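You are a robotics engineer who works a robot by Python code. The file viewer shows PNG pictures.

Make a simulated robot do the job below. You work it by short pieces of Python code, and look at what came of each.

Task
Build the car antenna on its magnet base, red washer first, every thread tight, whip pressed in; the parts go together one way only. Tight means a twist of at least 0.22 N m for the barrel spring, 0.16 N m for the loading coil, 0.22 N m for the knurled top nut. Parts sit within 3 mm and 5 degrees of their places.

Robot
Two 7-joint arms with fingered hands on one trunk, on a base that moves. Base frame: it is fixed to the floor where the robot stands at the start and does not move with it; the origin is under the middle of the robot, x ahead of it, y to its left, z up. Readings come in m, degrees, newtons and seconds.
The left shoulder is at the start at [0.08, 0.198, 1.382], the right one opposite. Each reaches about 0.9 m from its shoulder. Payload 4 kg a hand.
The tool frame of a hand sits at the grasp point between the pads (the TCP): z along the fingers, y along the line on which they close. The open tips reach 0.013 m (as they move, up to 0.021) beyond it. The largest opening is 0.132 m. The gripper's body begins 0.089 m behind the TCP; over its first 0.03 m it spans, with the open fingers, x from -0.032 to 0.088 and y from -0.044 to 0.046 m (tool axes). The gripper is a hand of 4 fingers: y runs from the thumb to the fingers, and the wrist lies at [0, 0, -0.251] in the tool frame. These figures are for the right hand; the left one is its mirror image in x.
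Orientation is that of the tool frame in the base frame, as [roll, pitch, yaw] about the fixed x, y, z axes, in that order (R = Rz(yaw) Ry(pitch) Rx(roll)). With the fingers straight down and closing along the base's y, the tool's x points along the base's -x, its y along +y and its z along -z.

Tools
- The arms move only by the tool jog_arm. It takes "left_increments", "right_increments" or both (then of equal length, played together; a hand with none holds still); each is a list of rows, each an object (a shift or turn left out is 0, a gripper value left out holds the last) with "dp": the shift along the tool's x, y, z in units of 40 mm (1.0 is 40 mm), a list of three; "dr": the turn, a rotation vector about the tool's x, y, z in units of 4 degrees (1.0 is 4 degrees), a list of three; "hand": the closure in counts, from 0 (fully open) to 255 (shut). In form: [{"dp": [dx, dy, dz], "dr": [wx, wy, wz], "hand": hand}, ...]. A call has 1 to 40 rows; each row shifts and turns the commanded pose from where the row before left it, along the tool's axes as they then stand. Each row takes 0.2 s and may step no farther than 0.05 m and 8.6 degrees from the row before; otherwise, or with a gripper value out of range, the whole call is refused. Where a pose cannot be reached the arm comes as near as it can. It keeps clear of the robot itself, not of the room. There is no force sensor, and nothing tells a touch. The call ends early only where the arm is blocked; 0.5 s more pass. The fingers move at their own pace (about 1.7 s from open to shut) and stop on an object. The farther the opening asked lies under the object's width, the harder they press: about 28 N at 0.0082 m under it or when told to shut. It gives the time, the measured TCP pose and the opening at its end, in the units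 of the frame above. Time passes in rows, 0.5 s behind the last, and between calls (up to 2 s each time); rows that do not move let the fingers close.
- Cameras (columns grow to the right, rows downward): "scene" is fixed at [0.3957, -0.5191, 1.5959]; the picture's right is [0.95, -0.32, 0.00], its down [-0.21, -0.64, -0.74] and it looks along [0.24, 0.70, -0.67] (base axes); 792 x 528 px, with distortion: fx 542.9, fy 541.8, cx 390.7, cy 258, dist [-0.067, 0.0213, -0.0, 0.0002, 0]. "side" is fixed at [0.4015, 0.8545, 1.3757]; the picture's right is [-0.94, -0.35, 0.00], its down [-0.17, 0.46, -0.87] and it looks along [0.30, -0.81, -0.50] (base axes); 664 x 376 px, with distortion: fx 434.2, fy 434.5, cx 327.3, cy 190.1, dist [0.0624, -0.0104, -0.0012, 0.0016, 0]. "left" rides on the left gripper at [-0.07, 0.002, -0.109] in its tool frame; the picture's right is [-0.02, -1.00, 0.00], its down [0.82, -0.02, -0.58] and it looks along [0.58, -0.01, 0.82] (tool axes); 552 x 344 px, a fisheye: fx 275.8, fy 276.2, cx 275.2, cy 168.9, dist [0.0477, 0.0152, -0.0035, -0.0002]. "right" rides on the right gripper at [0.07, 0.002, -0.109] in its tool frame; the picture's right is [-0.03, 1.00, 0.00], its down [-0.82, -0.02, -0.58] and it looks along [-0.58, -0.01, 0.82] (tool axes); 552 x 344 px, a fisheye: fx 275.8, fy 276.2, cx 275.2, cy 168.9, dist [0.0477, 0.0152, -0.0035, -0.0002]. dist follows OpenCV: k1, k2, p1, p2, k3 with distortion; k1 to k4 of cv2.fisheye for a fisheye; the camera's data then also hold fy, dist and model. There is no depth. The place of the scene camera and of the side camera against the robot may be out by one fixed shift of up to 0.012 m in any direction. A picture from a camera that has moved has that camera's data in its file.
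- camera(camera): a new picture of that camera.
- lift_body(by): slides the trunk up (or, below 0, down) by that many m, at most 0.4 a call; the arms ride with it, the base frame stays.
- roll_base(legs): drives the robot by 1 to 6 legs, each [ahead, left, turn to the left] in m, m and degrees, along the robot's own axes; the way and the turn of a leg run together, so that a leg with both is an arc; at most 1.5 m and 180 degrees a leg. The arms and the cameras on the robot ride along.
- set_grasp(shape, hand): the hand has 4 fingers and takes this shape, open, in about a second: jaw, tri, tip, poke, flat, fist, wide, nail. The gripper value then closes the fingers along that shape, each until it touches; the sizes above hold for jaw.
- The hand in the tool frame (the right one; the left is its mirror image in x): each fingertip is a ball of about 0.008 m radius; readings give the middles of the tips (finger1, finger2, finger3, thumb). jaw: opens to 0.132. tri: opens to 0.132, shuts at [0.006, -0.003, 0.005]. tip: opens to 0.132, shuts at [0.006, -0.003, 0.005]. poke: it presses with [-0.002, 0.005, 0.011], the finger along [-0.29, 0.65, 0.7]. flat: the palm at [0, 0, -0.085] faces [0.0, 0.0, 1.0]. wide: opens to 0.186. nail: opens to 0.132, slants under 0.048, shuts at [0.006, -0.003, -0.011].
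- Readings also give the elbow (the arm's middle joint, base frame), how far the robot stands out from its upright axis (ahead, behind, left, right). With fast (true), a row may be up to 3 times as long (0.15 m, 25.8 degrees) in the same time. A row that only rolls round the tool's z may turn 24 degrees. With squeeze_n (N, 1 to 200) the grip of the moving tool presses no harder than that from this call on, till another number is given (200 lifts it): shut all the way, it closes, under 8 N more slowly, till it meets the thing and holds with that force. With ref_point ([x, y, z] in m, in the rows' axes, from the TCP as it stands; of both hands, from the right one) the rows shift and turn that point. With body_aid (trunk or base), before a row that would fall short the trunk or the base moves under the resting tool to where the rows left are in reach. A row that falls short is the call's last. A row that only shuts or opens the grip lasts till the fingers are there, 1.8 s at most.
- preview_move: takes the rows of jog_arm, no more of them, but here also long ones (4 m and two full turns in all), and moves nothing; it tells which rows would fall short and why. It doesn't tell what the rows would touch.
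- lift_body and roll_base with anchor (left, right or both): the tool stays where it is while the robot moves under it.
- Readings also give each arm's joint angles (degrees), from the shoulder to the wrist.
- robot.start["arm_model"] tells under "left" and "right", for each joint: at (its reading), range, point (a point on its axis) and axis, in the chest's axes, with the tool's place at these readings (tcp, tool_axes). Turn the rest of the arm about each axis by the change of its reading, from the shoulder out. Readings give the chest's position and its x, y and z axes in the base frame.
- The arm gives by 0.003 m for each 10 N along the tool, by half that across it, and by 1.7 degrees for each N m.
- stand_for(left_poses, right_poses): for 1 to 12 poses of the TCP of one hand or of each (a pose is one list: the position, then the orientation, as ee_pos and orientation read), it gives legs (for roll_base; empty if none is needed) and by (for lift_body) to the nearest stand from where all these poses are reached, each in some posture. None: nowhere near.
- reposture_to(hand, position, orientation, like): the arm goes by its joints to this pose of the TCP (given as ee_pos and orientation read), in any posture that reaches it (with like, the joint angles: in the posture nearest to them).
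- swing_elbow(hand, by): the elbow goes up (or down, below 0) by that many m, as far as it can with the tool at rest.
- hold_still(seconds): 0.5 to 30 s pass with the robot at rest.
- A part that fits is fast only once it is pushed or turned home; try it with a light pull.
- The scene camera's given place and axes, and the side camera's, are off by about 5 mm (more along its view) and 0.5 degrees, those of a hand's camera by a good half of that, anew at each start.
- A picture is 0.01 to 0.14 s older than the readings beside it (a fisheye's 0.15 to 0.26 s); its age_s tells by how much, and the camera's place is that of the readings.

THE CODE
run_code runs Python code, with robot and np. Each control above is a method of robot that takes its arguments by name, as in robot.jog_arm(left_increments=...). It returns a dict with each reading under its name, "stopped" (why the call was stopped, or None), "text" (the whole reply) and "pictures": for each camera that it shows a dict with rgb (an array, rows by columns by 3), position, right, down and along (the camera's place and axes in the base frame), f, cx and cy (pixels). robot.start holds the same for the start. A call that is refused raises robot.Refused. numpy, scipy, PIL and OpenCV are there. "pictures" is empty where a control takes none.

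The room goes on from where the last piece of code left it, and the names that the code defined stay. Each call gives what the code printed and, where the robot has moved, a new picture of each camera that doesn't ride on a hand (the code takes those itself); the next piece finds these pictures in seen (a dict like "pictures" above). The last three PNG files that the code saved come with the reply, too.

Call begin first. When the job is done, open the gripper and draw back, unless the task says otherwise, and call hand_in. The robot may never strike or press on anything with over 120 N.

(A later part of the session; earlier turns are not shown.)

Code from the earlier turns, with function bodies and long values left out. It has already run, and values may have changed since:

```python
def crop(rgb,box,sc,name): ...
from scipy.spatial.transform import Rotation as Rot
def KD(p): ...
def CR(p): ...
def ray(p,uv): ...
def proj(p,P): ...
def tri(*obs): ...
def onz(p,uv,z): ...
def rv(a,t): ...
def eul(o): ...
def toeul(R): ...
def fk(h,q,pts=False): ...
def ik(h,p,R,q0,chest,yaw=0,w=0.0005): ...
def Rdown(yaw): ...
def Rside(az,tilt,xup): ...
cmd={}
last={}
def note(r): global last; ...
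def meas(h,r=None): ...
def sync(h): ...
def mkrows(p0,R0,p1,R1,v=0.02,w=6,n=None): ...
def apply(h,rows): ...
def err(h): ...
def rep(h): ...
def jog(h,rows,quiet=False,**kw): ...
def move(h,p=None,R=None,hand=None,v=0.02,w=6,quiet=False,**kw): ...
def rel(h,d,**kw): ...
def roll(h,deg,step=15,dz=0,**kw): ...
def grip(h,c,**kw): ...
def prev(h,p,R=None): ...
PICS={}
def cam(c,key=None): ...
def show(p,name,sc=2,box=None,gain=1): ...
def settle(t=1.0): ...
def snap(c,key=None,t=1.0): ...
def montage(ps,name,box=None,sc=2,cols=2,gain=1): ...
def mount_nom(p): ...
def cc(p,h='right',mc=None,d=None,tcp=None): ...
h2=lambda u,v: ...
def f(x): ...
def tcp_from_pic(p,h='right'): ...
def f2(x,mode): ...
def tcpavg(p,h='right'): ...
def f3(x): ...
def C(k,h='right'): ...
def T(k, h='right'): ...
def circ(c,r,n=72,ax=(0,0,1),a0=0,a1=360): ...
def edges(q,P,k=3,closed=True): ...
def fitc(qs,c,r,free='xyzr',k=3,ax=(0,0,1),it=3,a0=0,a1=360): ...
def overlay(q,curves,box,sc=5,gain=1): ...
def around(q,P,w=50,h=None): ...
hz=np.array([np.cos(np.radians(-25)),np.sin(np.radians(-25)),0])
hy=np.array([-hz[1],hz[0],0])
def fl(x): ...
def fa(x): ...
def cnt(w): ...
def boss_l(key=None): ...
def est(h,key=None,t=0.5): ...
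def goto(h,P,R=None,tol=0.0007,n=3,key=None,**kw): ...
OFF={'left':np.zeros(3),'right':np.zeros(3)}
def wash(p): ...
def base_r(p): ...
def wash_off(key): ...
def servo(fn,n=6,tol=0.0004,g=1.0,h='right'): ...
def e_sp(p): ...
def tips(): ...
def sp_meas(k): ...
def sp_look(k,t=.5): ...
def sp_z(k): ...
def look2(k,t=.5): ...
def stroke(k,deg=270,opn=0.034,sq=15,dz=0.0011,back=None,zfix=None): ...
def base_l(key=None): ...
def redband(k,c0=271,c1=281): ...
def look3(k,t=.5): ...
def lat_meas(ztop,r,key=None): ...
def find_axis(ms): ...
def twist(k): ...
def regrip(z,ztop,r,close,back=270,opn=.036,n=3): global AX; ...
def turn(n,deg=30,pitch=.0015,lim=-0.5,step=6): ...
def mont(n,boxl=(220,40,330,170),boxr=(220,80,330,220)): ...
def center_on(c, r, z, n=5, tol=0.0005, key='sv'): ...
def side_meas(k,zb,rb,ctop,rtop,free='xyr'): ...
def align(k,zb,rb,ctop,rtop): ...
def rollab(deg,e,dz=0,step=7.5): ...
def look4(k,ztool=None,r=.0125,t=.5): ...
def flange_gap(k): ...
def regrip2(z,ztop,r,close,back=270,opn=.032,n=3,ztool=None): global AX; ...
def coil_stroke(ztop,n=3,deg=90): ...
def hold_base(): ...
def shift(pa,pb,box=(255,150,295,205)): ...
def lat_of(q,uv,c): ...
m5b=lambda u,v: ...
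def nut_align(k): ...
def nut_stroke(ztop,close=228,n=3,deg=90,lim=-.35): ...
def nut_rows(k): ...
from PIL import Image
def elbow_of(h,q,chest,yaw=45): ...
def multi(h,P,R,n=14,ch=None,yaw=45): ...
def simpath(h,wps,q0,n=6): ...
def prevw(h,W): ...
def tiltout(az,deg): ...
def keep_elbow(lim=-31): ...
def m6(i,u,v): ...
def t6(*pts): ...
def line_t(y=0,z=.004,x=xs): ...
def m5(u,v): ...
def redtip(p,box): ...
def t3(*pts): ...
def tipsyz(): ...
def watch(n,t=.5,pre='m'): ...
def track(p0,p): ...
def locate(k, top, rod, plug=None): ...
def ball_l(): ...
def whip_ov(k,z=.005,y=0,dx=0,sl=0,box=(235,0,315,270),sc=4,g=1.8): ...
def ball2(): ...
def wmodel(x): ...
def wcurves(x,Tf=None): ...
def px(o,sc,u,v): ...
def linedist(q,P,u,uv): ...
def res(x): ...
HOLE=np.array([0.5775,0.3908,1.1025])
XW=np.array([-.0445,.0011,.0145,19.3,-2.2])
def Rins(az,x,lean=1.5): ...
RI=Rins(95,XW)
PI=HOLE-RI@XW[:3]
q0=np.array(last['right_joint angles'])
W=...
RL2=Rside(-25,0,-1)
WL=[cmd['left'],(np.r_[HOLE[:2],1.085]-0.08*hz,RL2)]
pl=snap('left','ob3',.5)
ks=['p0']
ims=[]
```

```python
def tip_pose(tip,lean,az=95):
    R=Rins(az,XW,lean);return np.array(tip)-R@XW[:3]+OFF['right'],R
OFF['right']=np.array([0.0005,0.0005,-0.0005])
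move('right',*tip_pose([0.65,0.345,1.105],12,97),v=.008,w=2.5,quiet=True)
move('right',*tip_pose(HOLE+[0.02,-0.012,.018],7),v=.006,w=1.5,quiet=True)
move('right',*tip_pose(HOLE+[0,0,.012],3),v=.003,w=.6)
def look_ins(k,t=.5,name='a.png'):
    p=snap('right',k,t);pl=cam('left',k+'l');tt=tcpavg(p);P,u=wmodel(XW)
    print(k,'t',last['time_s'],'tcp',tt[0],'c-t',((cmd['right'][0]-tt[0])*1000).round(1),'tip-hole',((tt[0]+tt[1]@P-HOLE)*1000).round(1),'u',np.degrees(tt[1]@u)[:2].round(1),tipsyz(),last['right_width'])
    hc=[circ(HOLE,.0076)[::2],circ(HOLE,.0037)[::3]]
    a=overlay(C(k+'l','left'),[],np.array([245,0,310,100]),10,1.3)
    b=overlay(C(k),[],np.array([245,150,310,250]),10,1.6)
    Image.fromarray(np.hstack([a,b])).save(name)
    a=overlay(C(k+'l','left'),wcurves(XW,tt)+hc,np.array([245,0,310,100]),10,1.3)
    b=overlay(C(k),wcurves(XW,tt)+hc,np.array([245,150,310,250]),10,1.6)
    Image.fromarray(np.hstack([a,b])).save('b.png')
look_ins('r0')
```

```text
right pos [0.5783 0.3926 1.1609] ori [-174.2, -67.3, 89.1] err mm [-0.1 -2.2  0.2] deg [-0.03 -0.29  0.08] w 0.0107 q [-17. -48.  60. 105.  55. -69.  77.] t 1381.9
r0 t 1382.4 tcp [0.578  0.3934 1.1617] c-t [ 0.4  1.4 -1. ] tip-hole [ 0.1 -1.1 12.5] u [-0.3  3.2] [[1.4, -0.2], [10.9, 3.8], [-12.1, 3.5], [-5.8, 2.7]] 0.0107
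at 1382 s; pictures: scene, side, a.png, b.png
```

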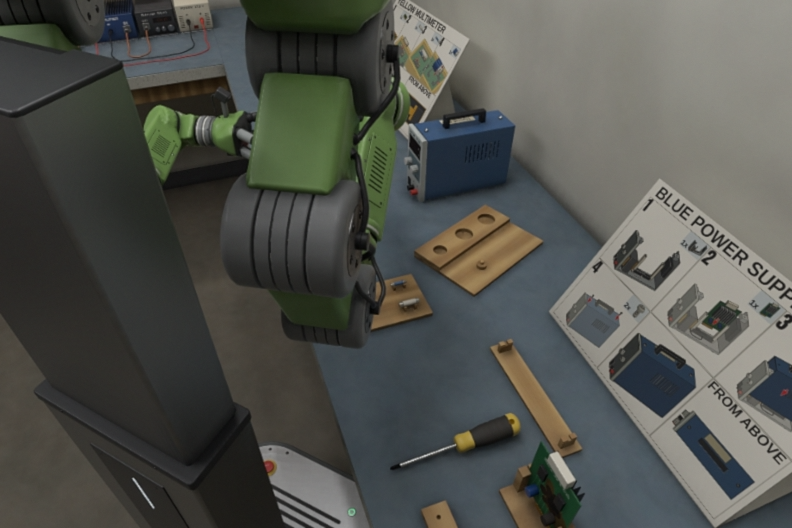

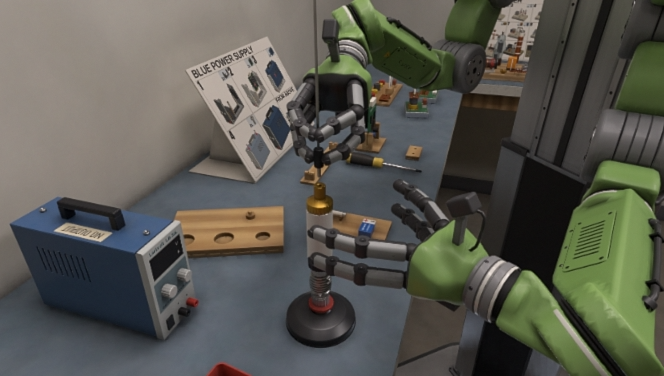

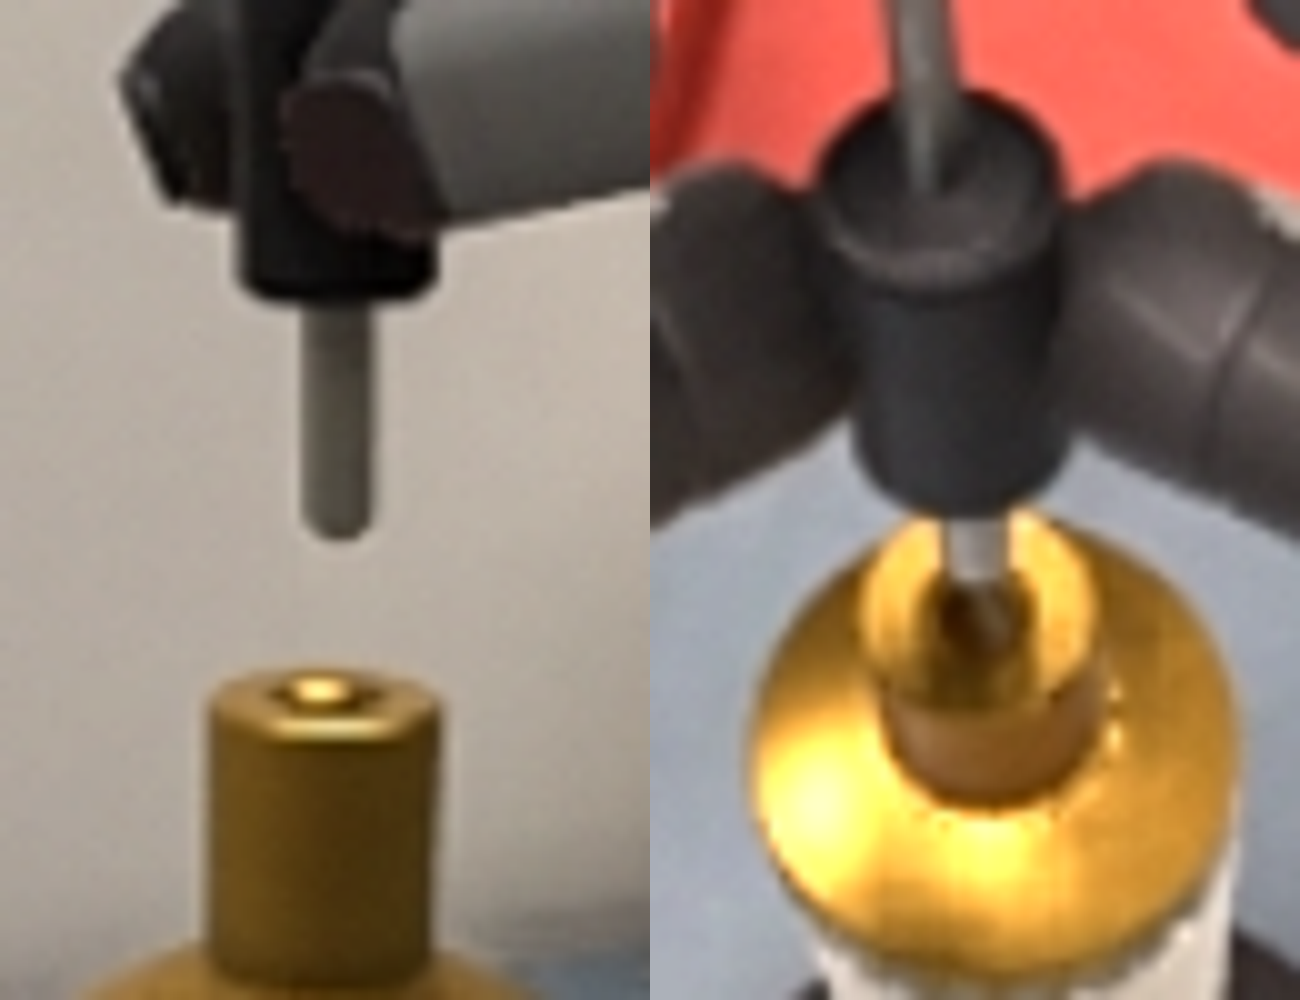

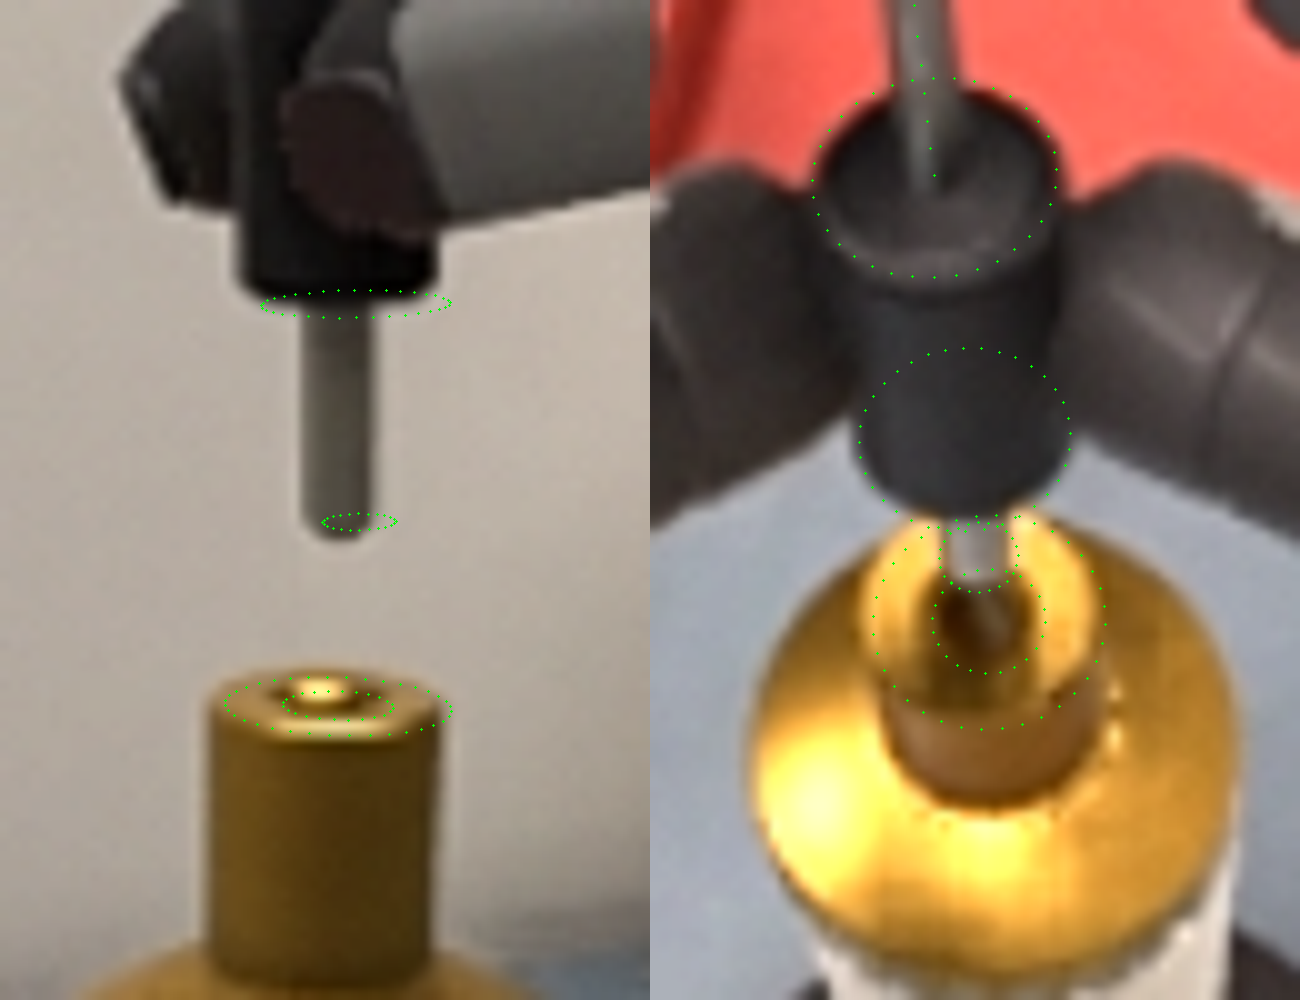

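```python
def pL(u,v): return px((245,0),10,u,v)
def pR(u,v): return px((245,150),10,u-650,v)
def rel_tip(k,tl,tr,hl,hr):
    a,e1=tri((C(k+'l','left'),pL(*tl)),(C(k),pR(*tr)));b,e2=tri((C(k+'l','left'),pL(*hl)),(C(k),pR(*hr)));print('tip',a,e1,'hole',b,e2,'tip-hole',((a-b)*1000).round(2));return a,b
a,b=rel_tip('r0',(338,532),(978,554),(325,698),(980,610))
e=a-b
# take out the offset, reduce the lean to 2 degrees about the plug tip, and lower
p0,R0=cmd['right'];R1=Rins(95,XW,1.8);tipc=p0+R0@XW[:3]
move('right',tipc-np.r_[e[:2],e[2]-.002]-R1@XW[:3],R1,v=.002,w=.3,quiet=True)
look_ins('r1')
```

```text
tip [0.5776 0.3907 1.1142] [0.0005, 0.0005] hole [0.5771 0.3916 1.1031] [0.0004, 0.0004] tip-hole [ 0.57 -0.95 11.13]
r1 t 1384.4 tcp [0.5774 0.3955 1.1511] c-t [ 0.6 -0.8  0.5] tip-hole [-0.6  2.3  1.9] u [-0.1  1.7] [[1.1, 0.3], [10.9, 3.8], [-12.1, 3.5], [-5.8, 2.7]] 0.0107
at 1384 s; pictures: scene, side, a.png, b.png
```

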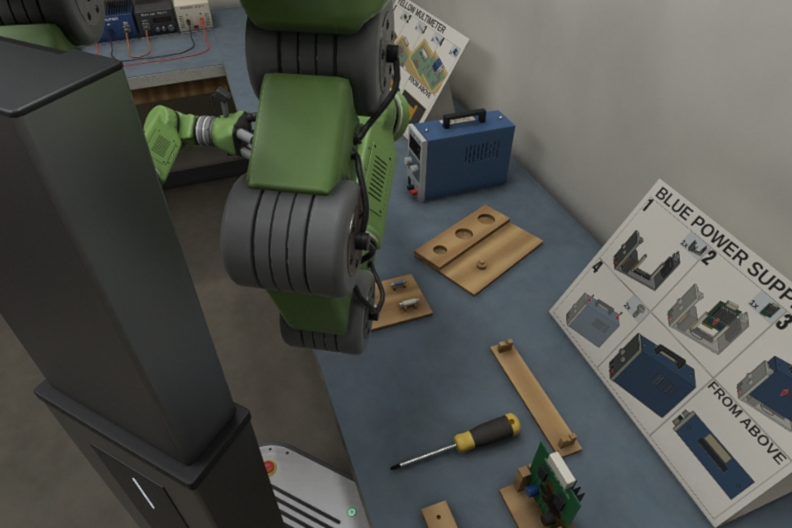

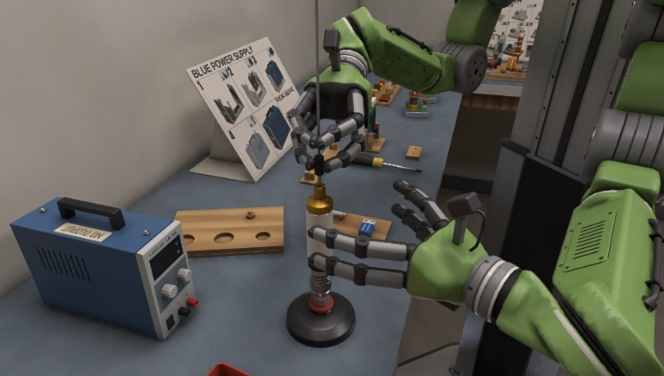

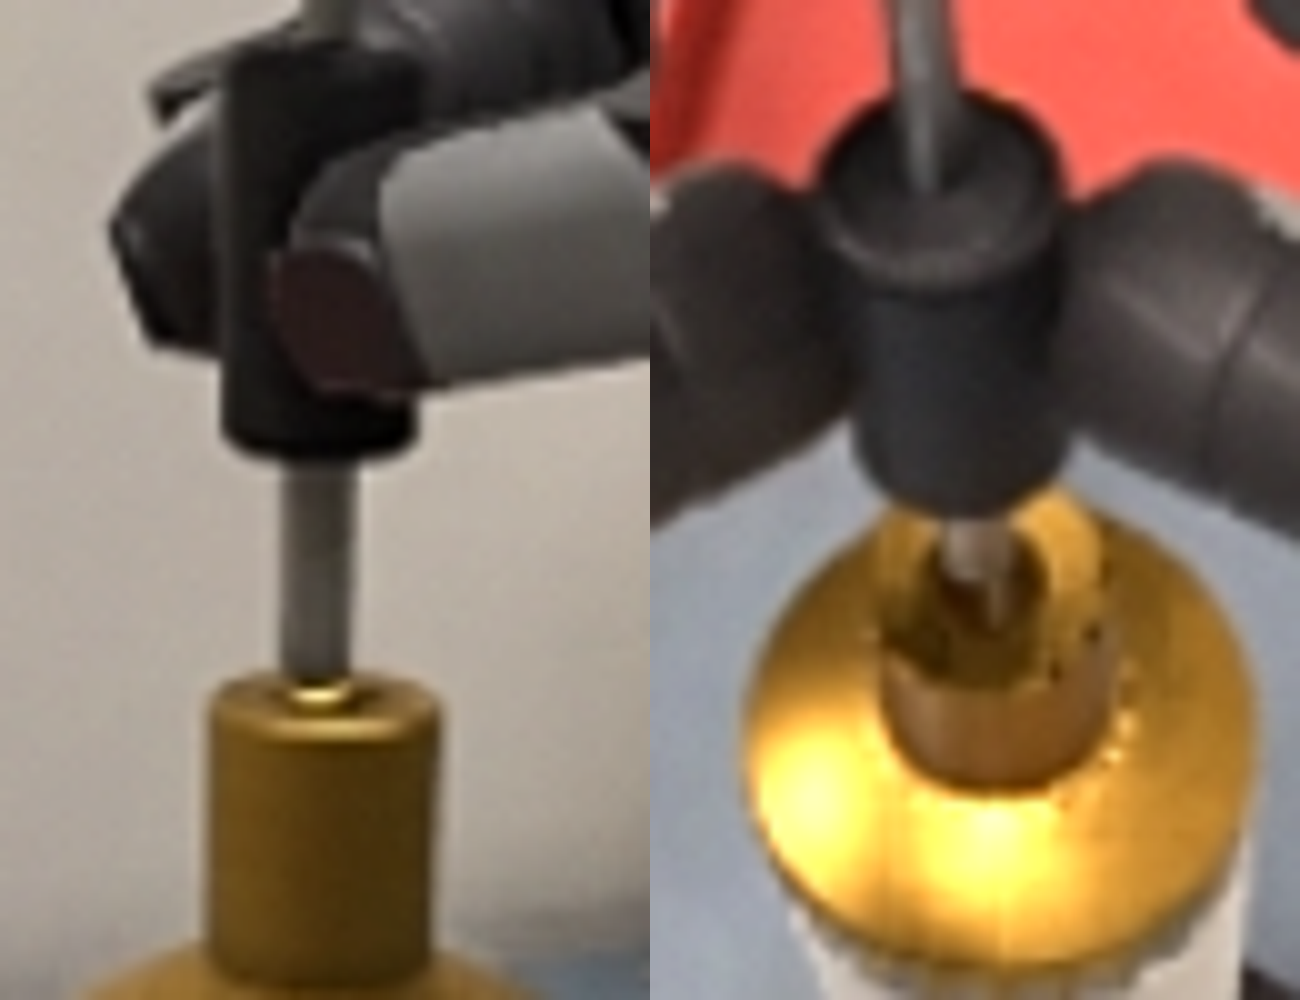

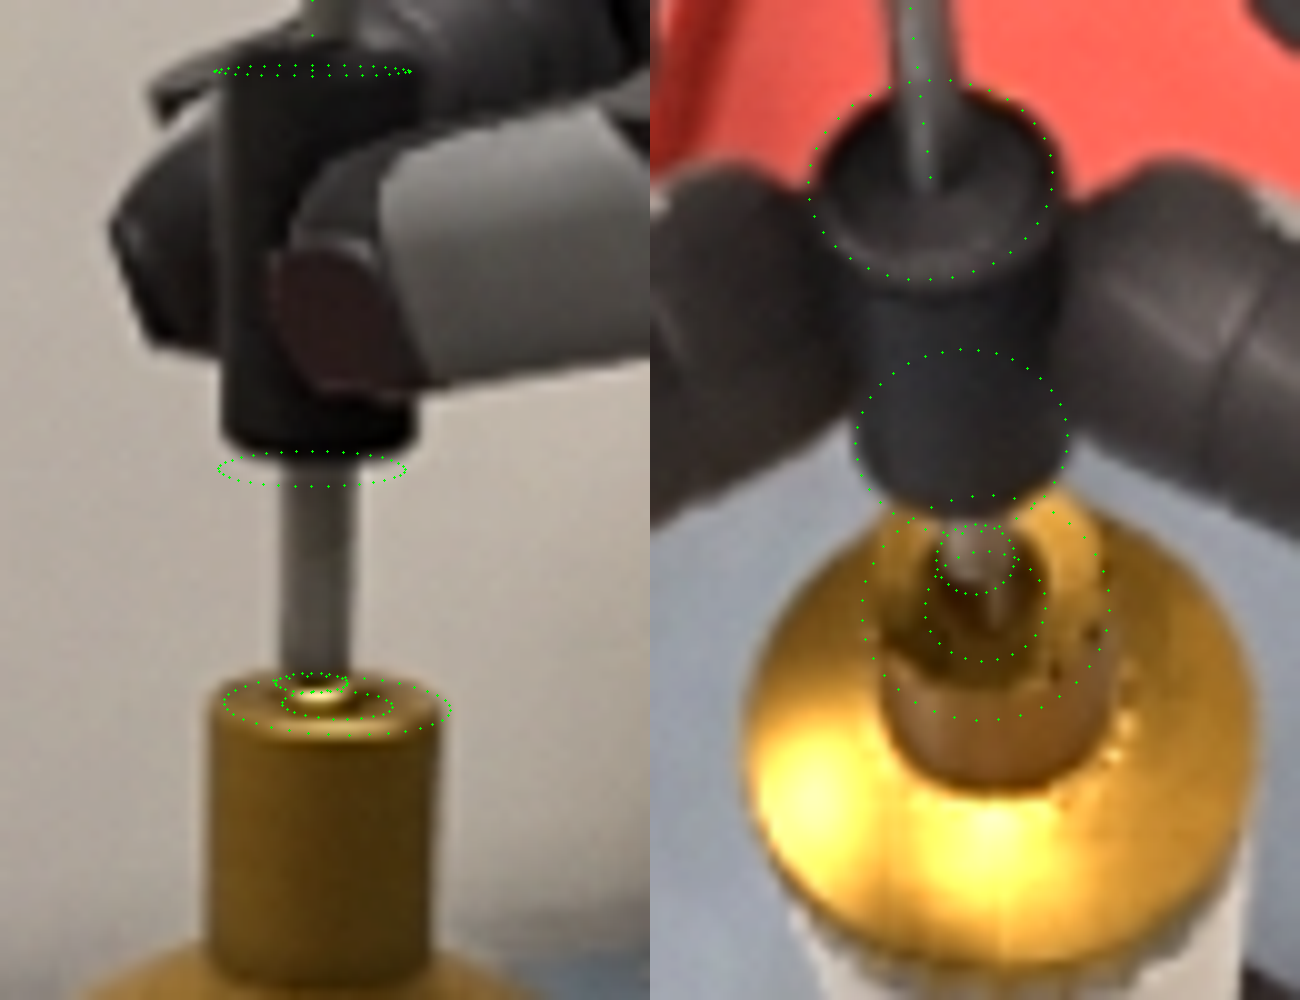

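```python
a,b=rel_tip('r1',(316,682),(978,554),(325,700),(989,572));e=a-b
rel('right',np.r_[-e[:2]*.8,0],v=.001,quiet=True)
rel('right',[0,0,-.005],v=.001,quiet=True)
look_ins('r2')
```

```text
tip [0.5769 0.393  1.1045] [0.0003, 0.0003] hole [0.5774 0.3923 1.1032] [0.0005, 0.0005] tip-hole [-0.54  0.74  1.36]
r2 t 1386.9 tcp [0.578  0.3938 1.1477] c-t [ 0.3  0.4 -1. ] tip-hole [-0.   0.4 -1.6] u [-0.1  1.8] [[2.0, -0.8], [10.9, 3.8], [-12.1, 3.5], [-5.8, 2.7]] 0.0107
at 1387 s; pictures: scene, side, a.png, b.png
```

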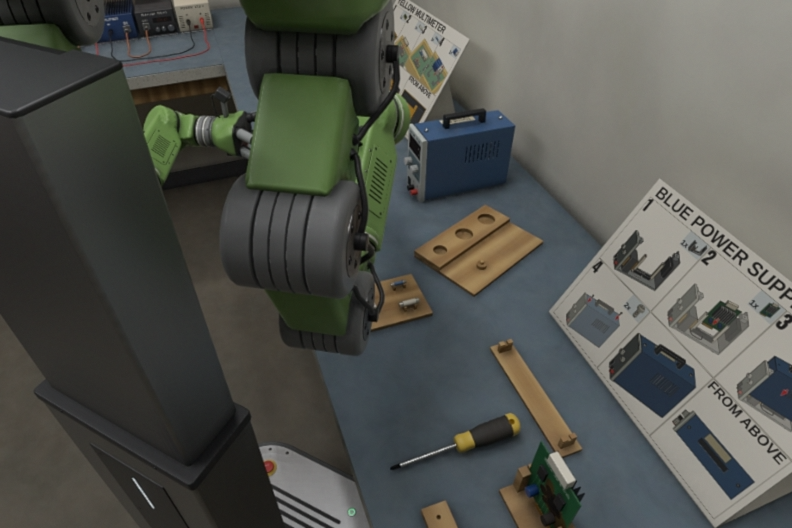

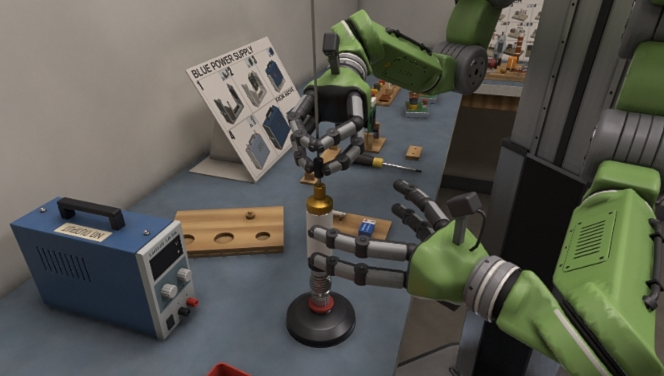

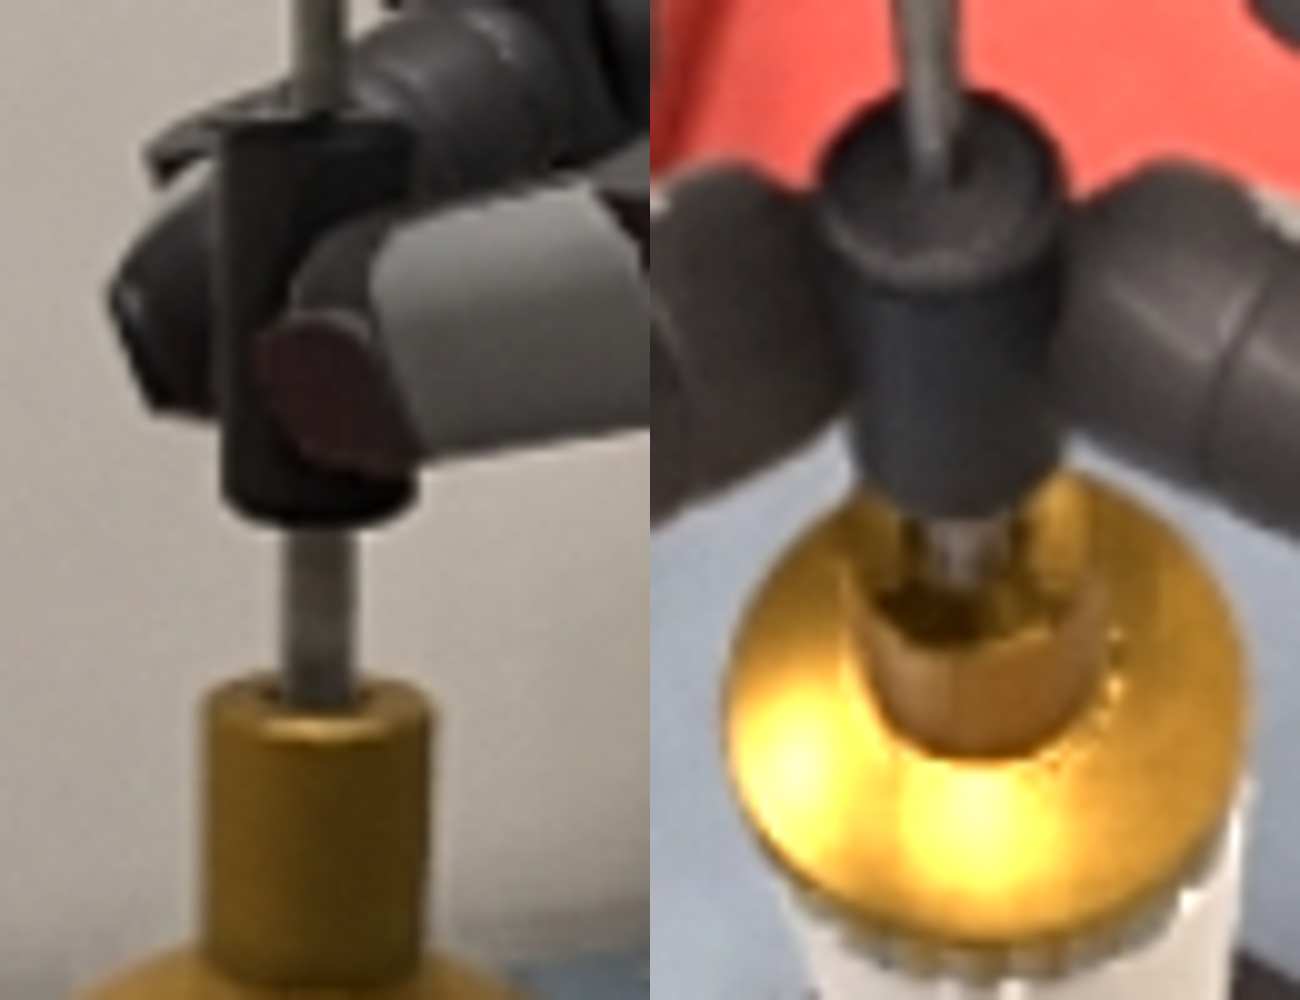

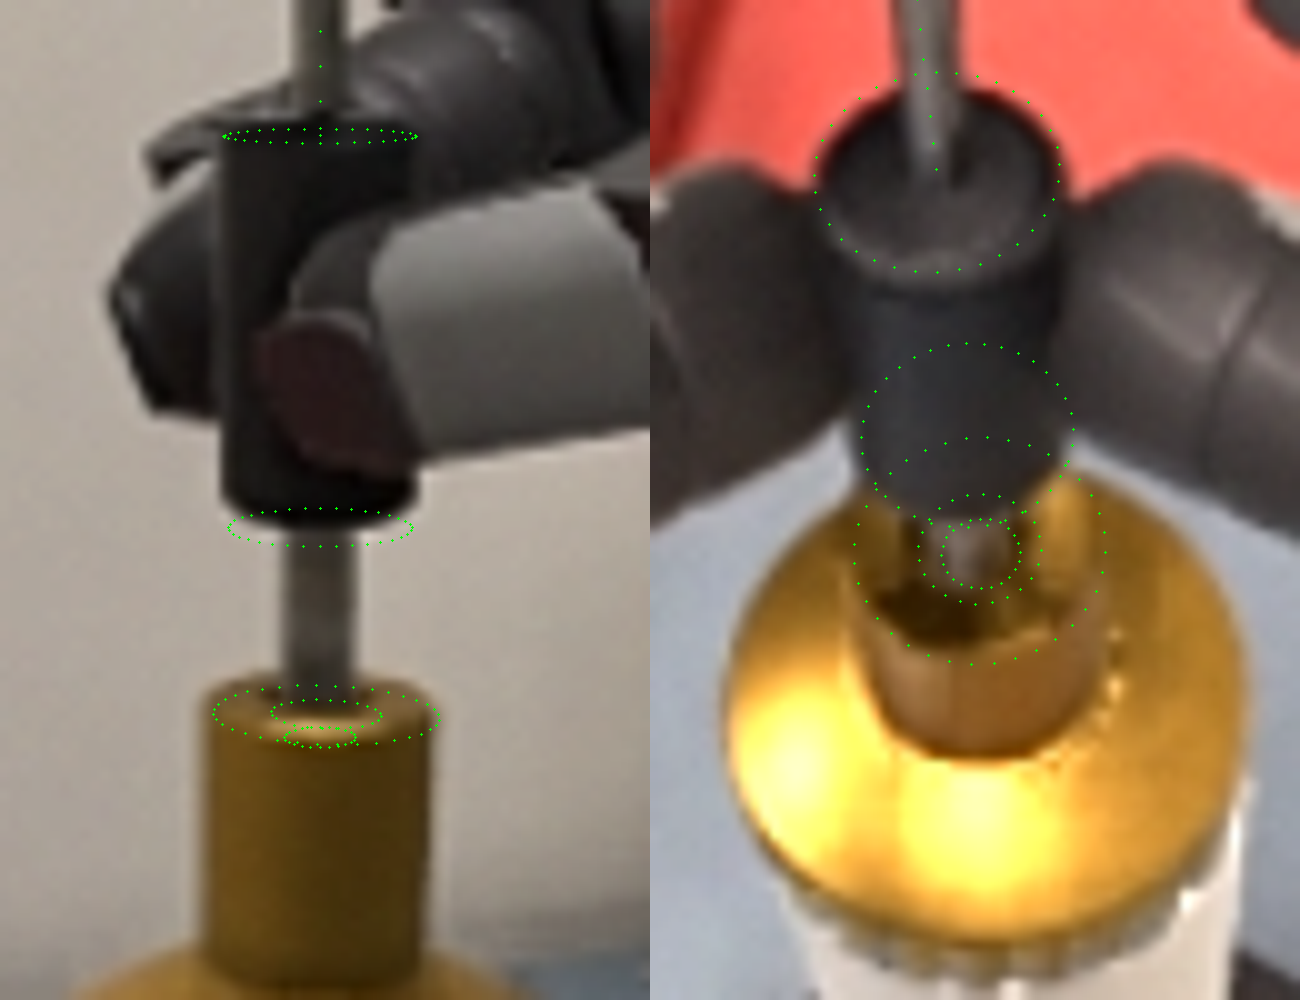

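```python
rel('right',np.array([0,0,-.005])-hy*.0003,v=.001,quiet=True)
look_ins('r3')
```

```text
r3 t 1389.1 tcp [0.5779 0.3939 1.1443] c-t [ 0.3  0.  -2.7] tip-hole [-0.   0.7 -4.9] u [-0.2  1.6] [[1.0, -0.4], [10.9, 3.8], [-11.8, 4.0], [-5.8, 2.7]] 0.0107
at 1389 s; pictures: scene, side, a.png, b.png
```

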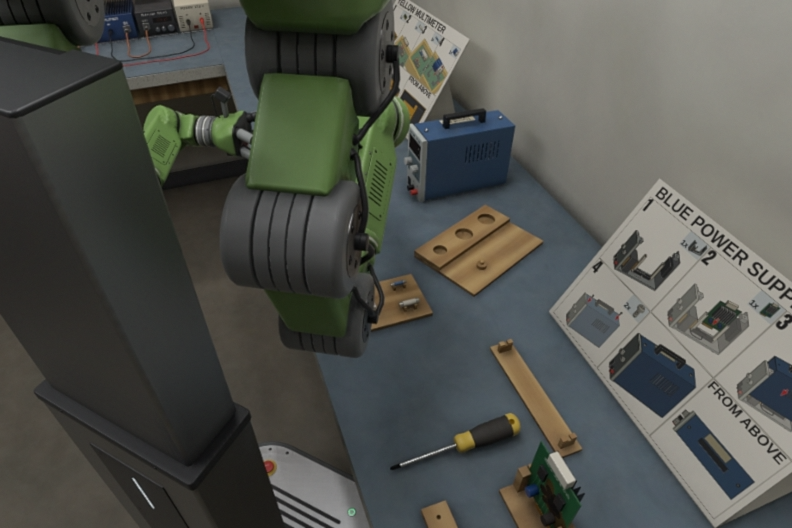

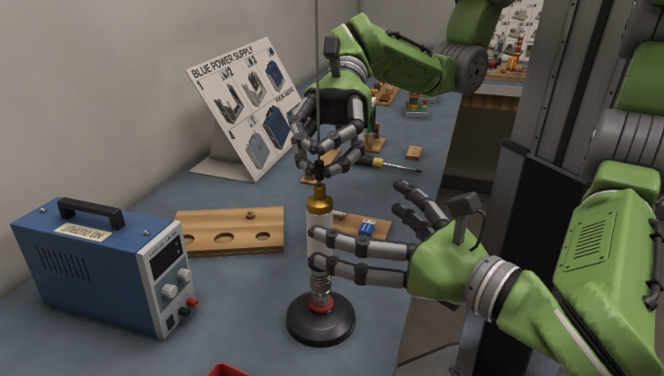

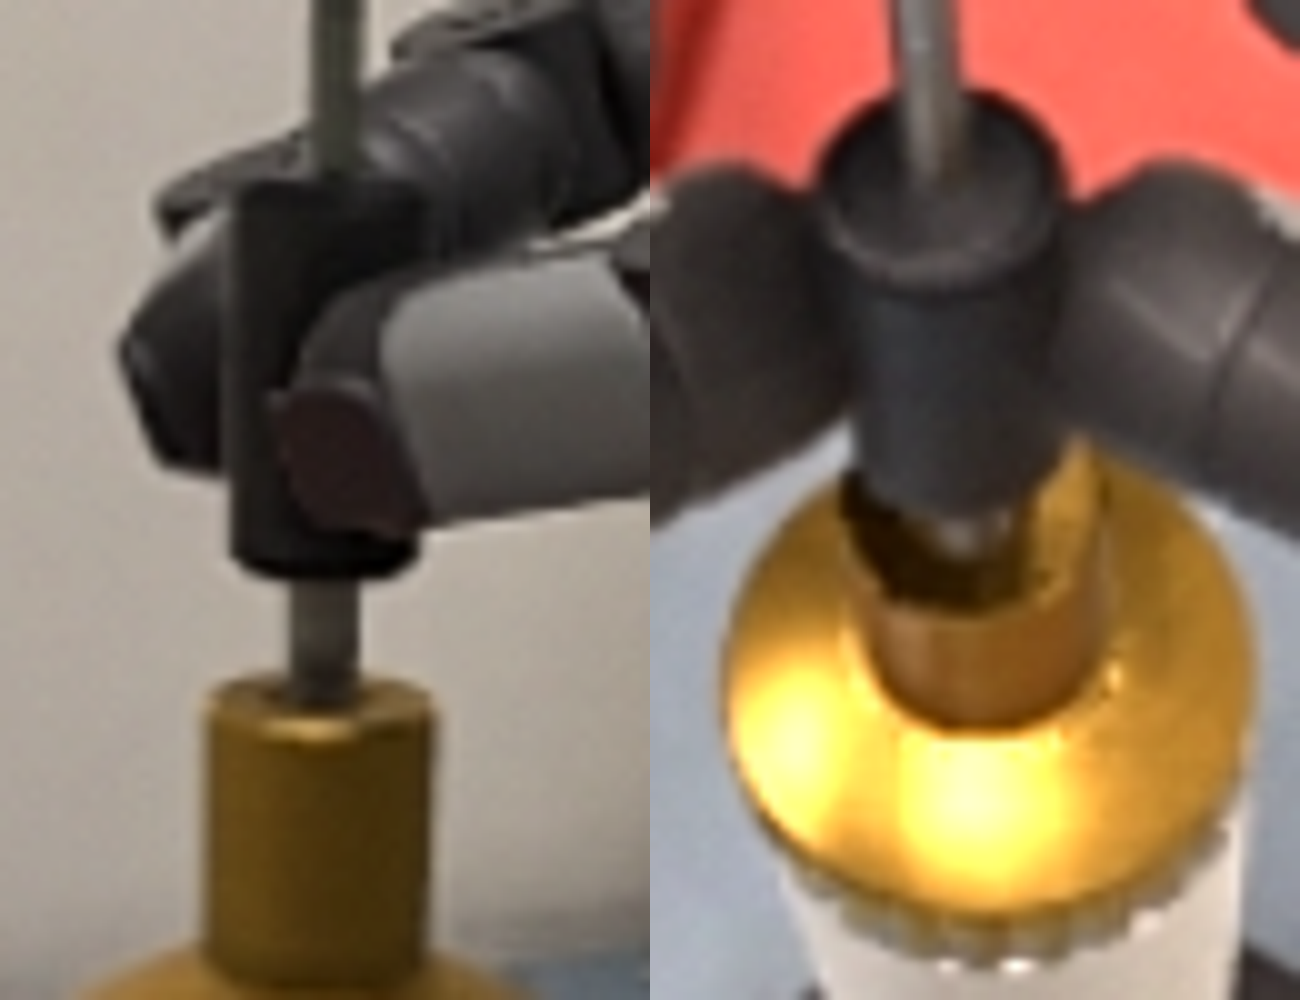

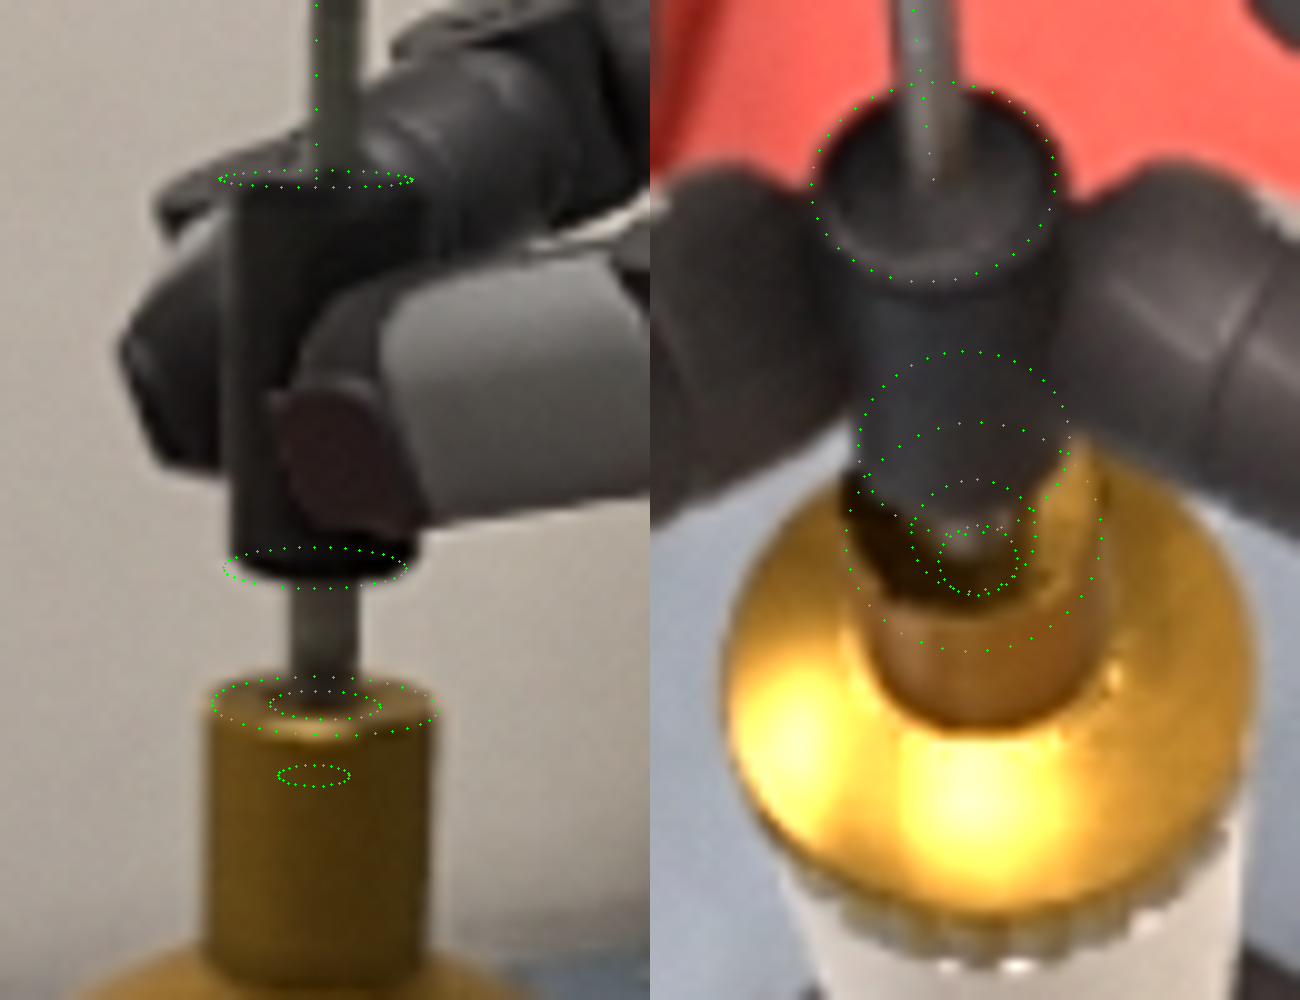

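```python
rel('right',np.array([0,0,-.005]),v=.001,quiet=True)
look_ins('r4')
```

```text
r4 t 1390.8 tcp [0.5777 0.3938 1.1407] c-t [ 0.5  0.1 -4.1] tip-hole [-0.2  0.7 -8.5] u [-0.2  1.6] [[1.0, -0.4], [10.9, 3.8], [-11.8, 4.0], [-5.8, 2.7]] 0.0107
at 1391 s; pictures: scene, side, a.png, b.png
```

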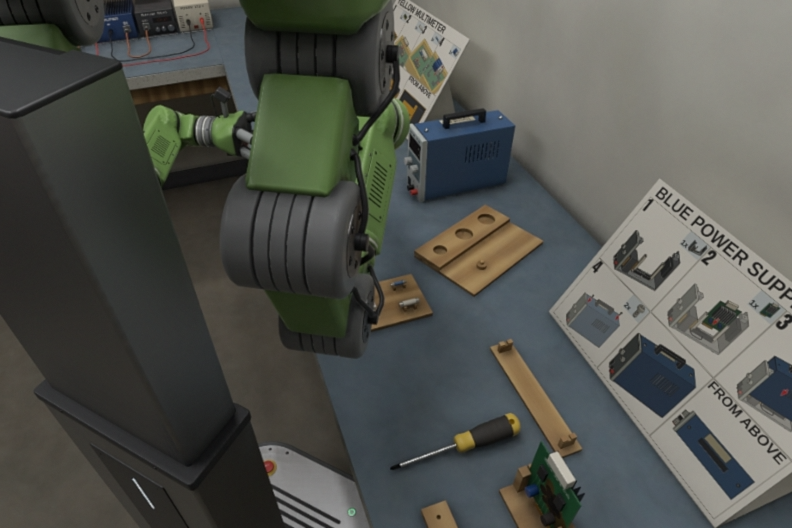

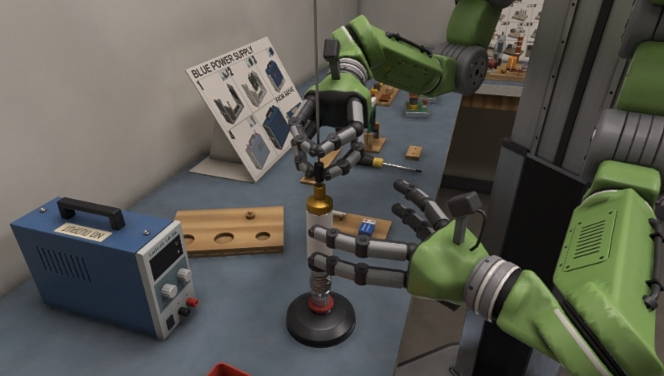

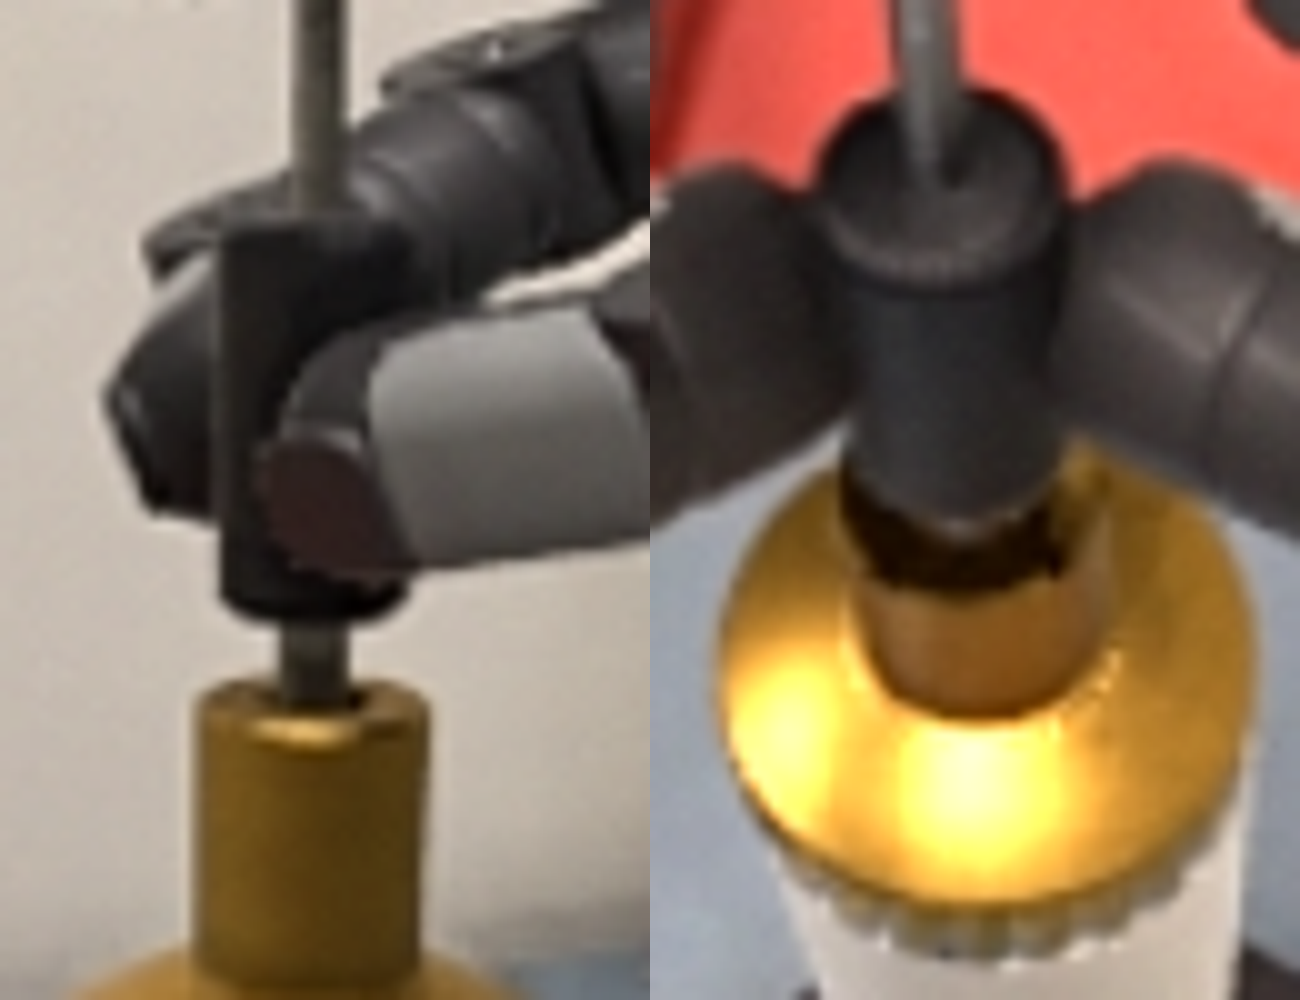

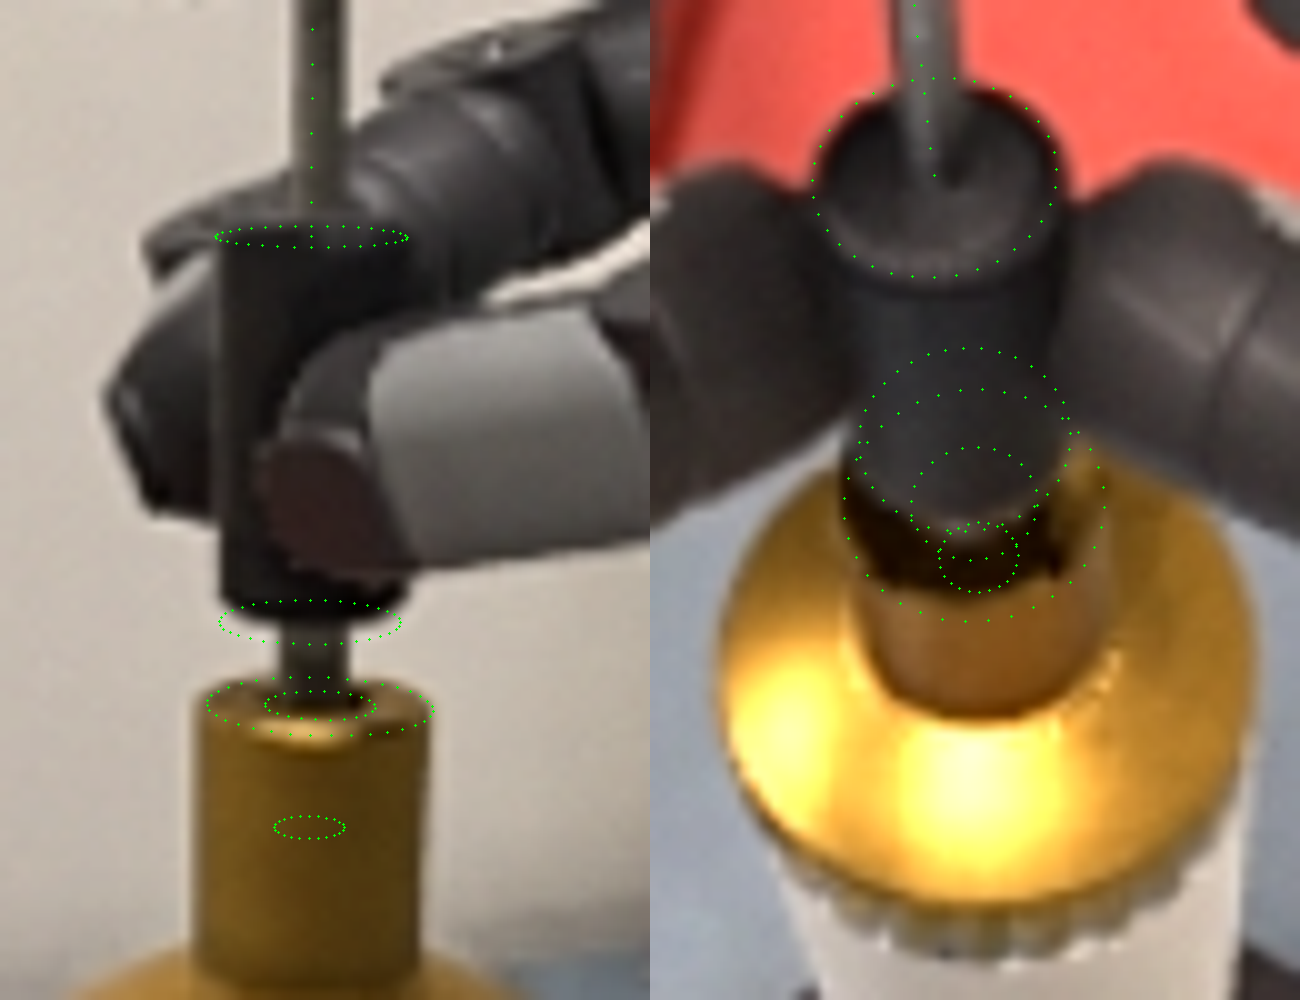

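```python
rel('right',np.array([0,0,-.004])-hy*.0005,v=.001,quiet=True)
look_ins('r5',name='c.png')
rel('right',np.array([0,0,-.004]),v=.001,quiet=True)
look_ins('r6')
```

```text
r5 t 1392.6 tcp [0.5776 0.3932 1.1382] c-t [ 0.4  0.2 -5.6] tip-hole [ -0.3   0.4 -11.1] u [-0.2  1.2] [[1.0, -0.4], [10.9, 3.8], [-11.0, 4.6], [-5.8, 2.7]] 0.0102
r6 t 1394.2 tcp [0.5778 0.3944 1.1341] c-t [ 0.2 -0.9 -5.5] tip-hole [ -0.2   1.5 -15.1] u [-0.2  1.3] [[1.0, -0.4], [10.9, 3.8], [-11.0, 4.6], [-5.8, 2.7]] 0.0102
at 1394 s; pictures: scene, side, c.png, a.png, b.png
```

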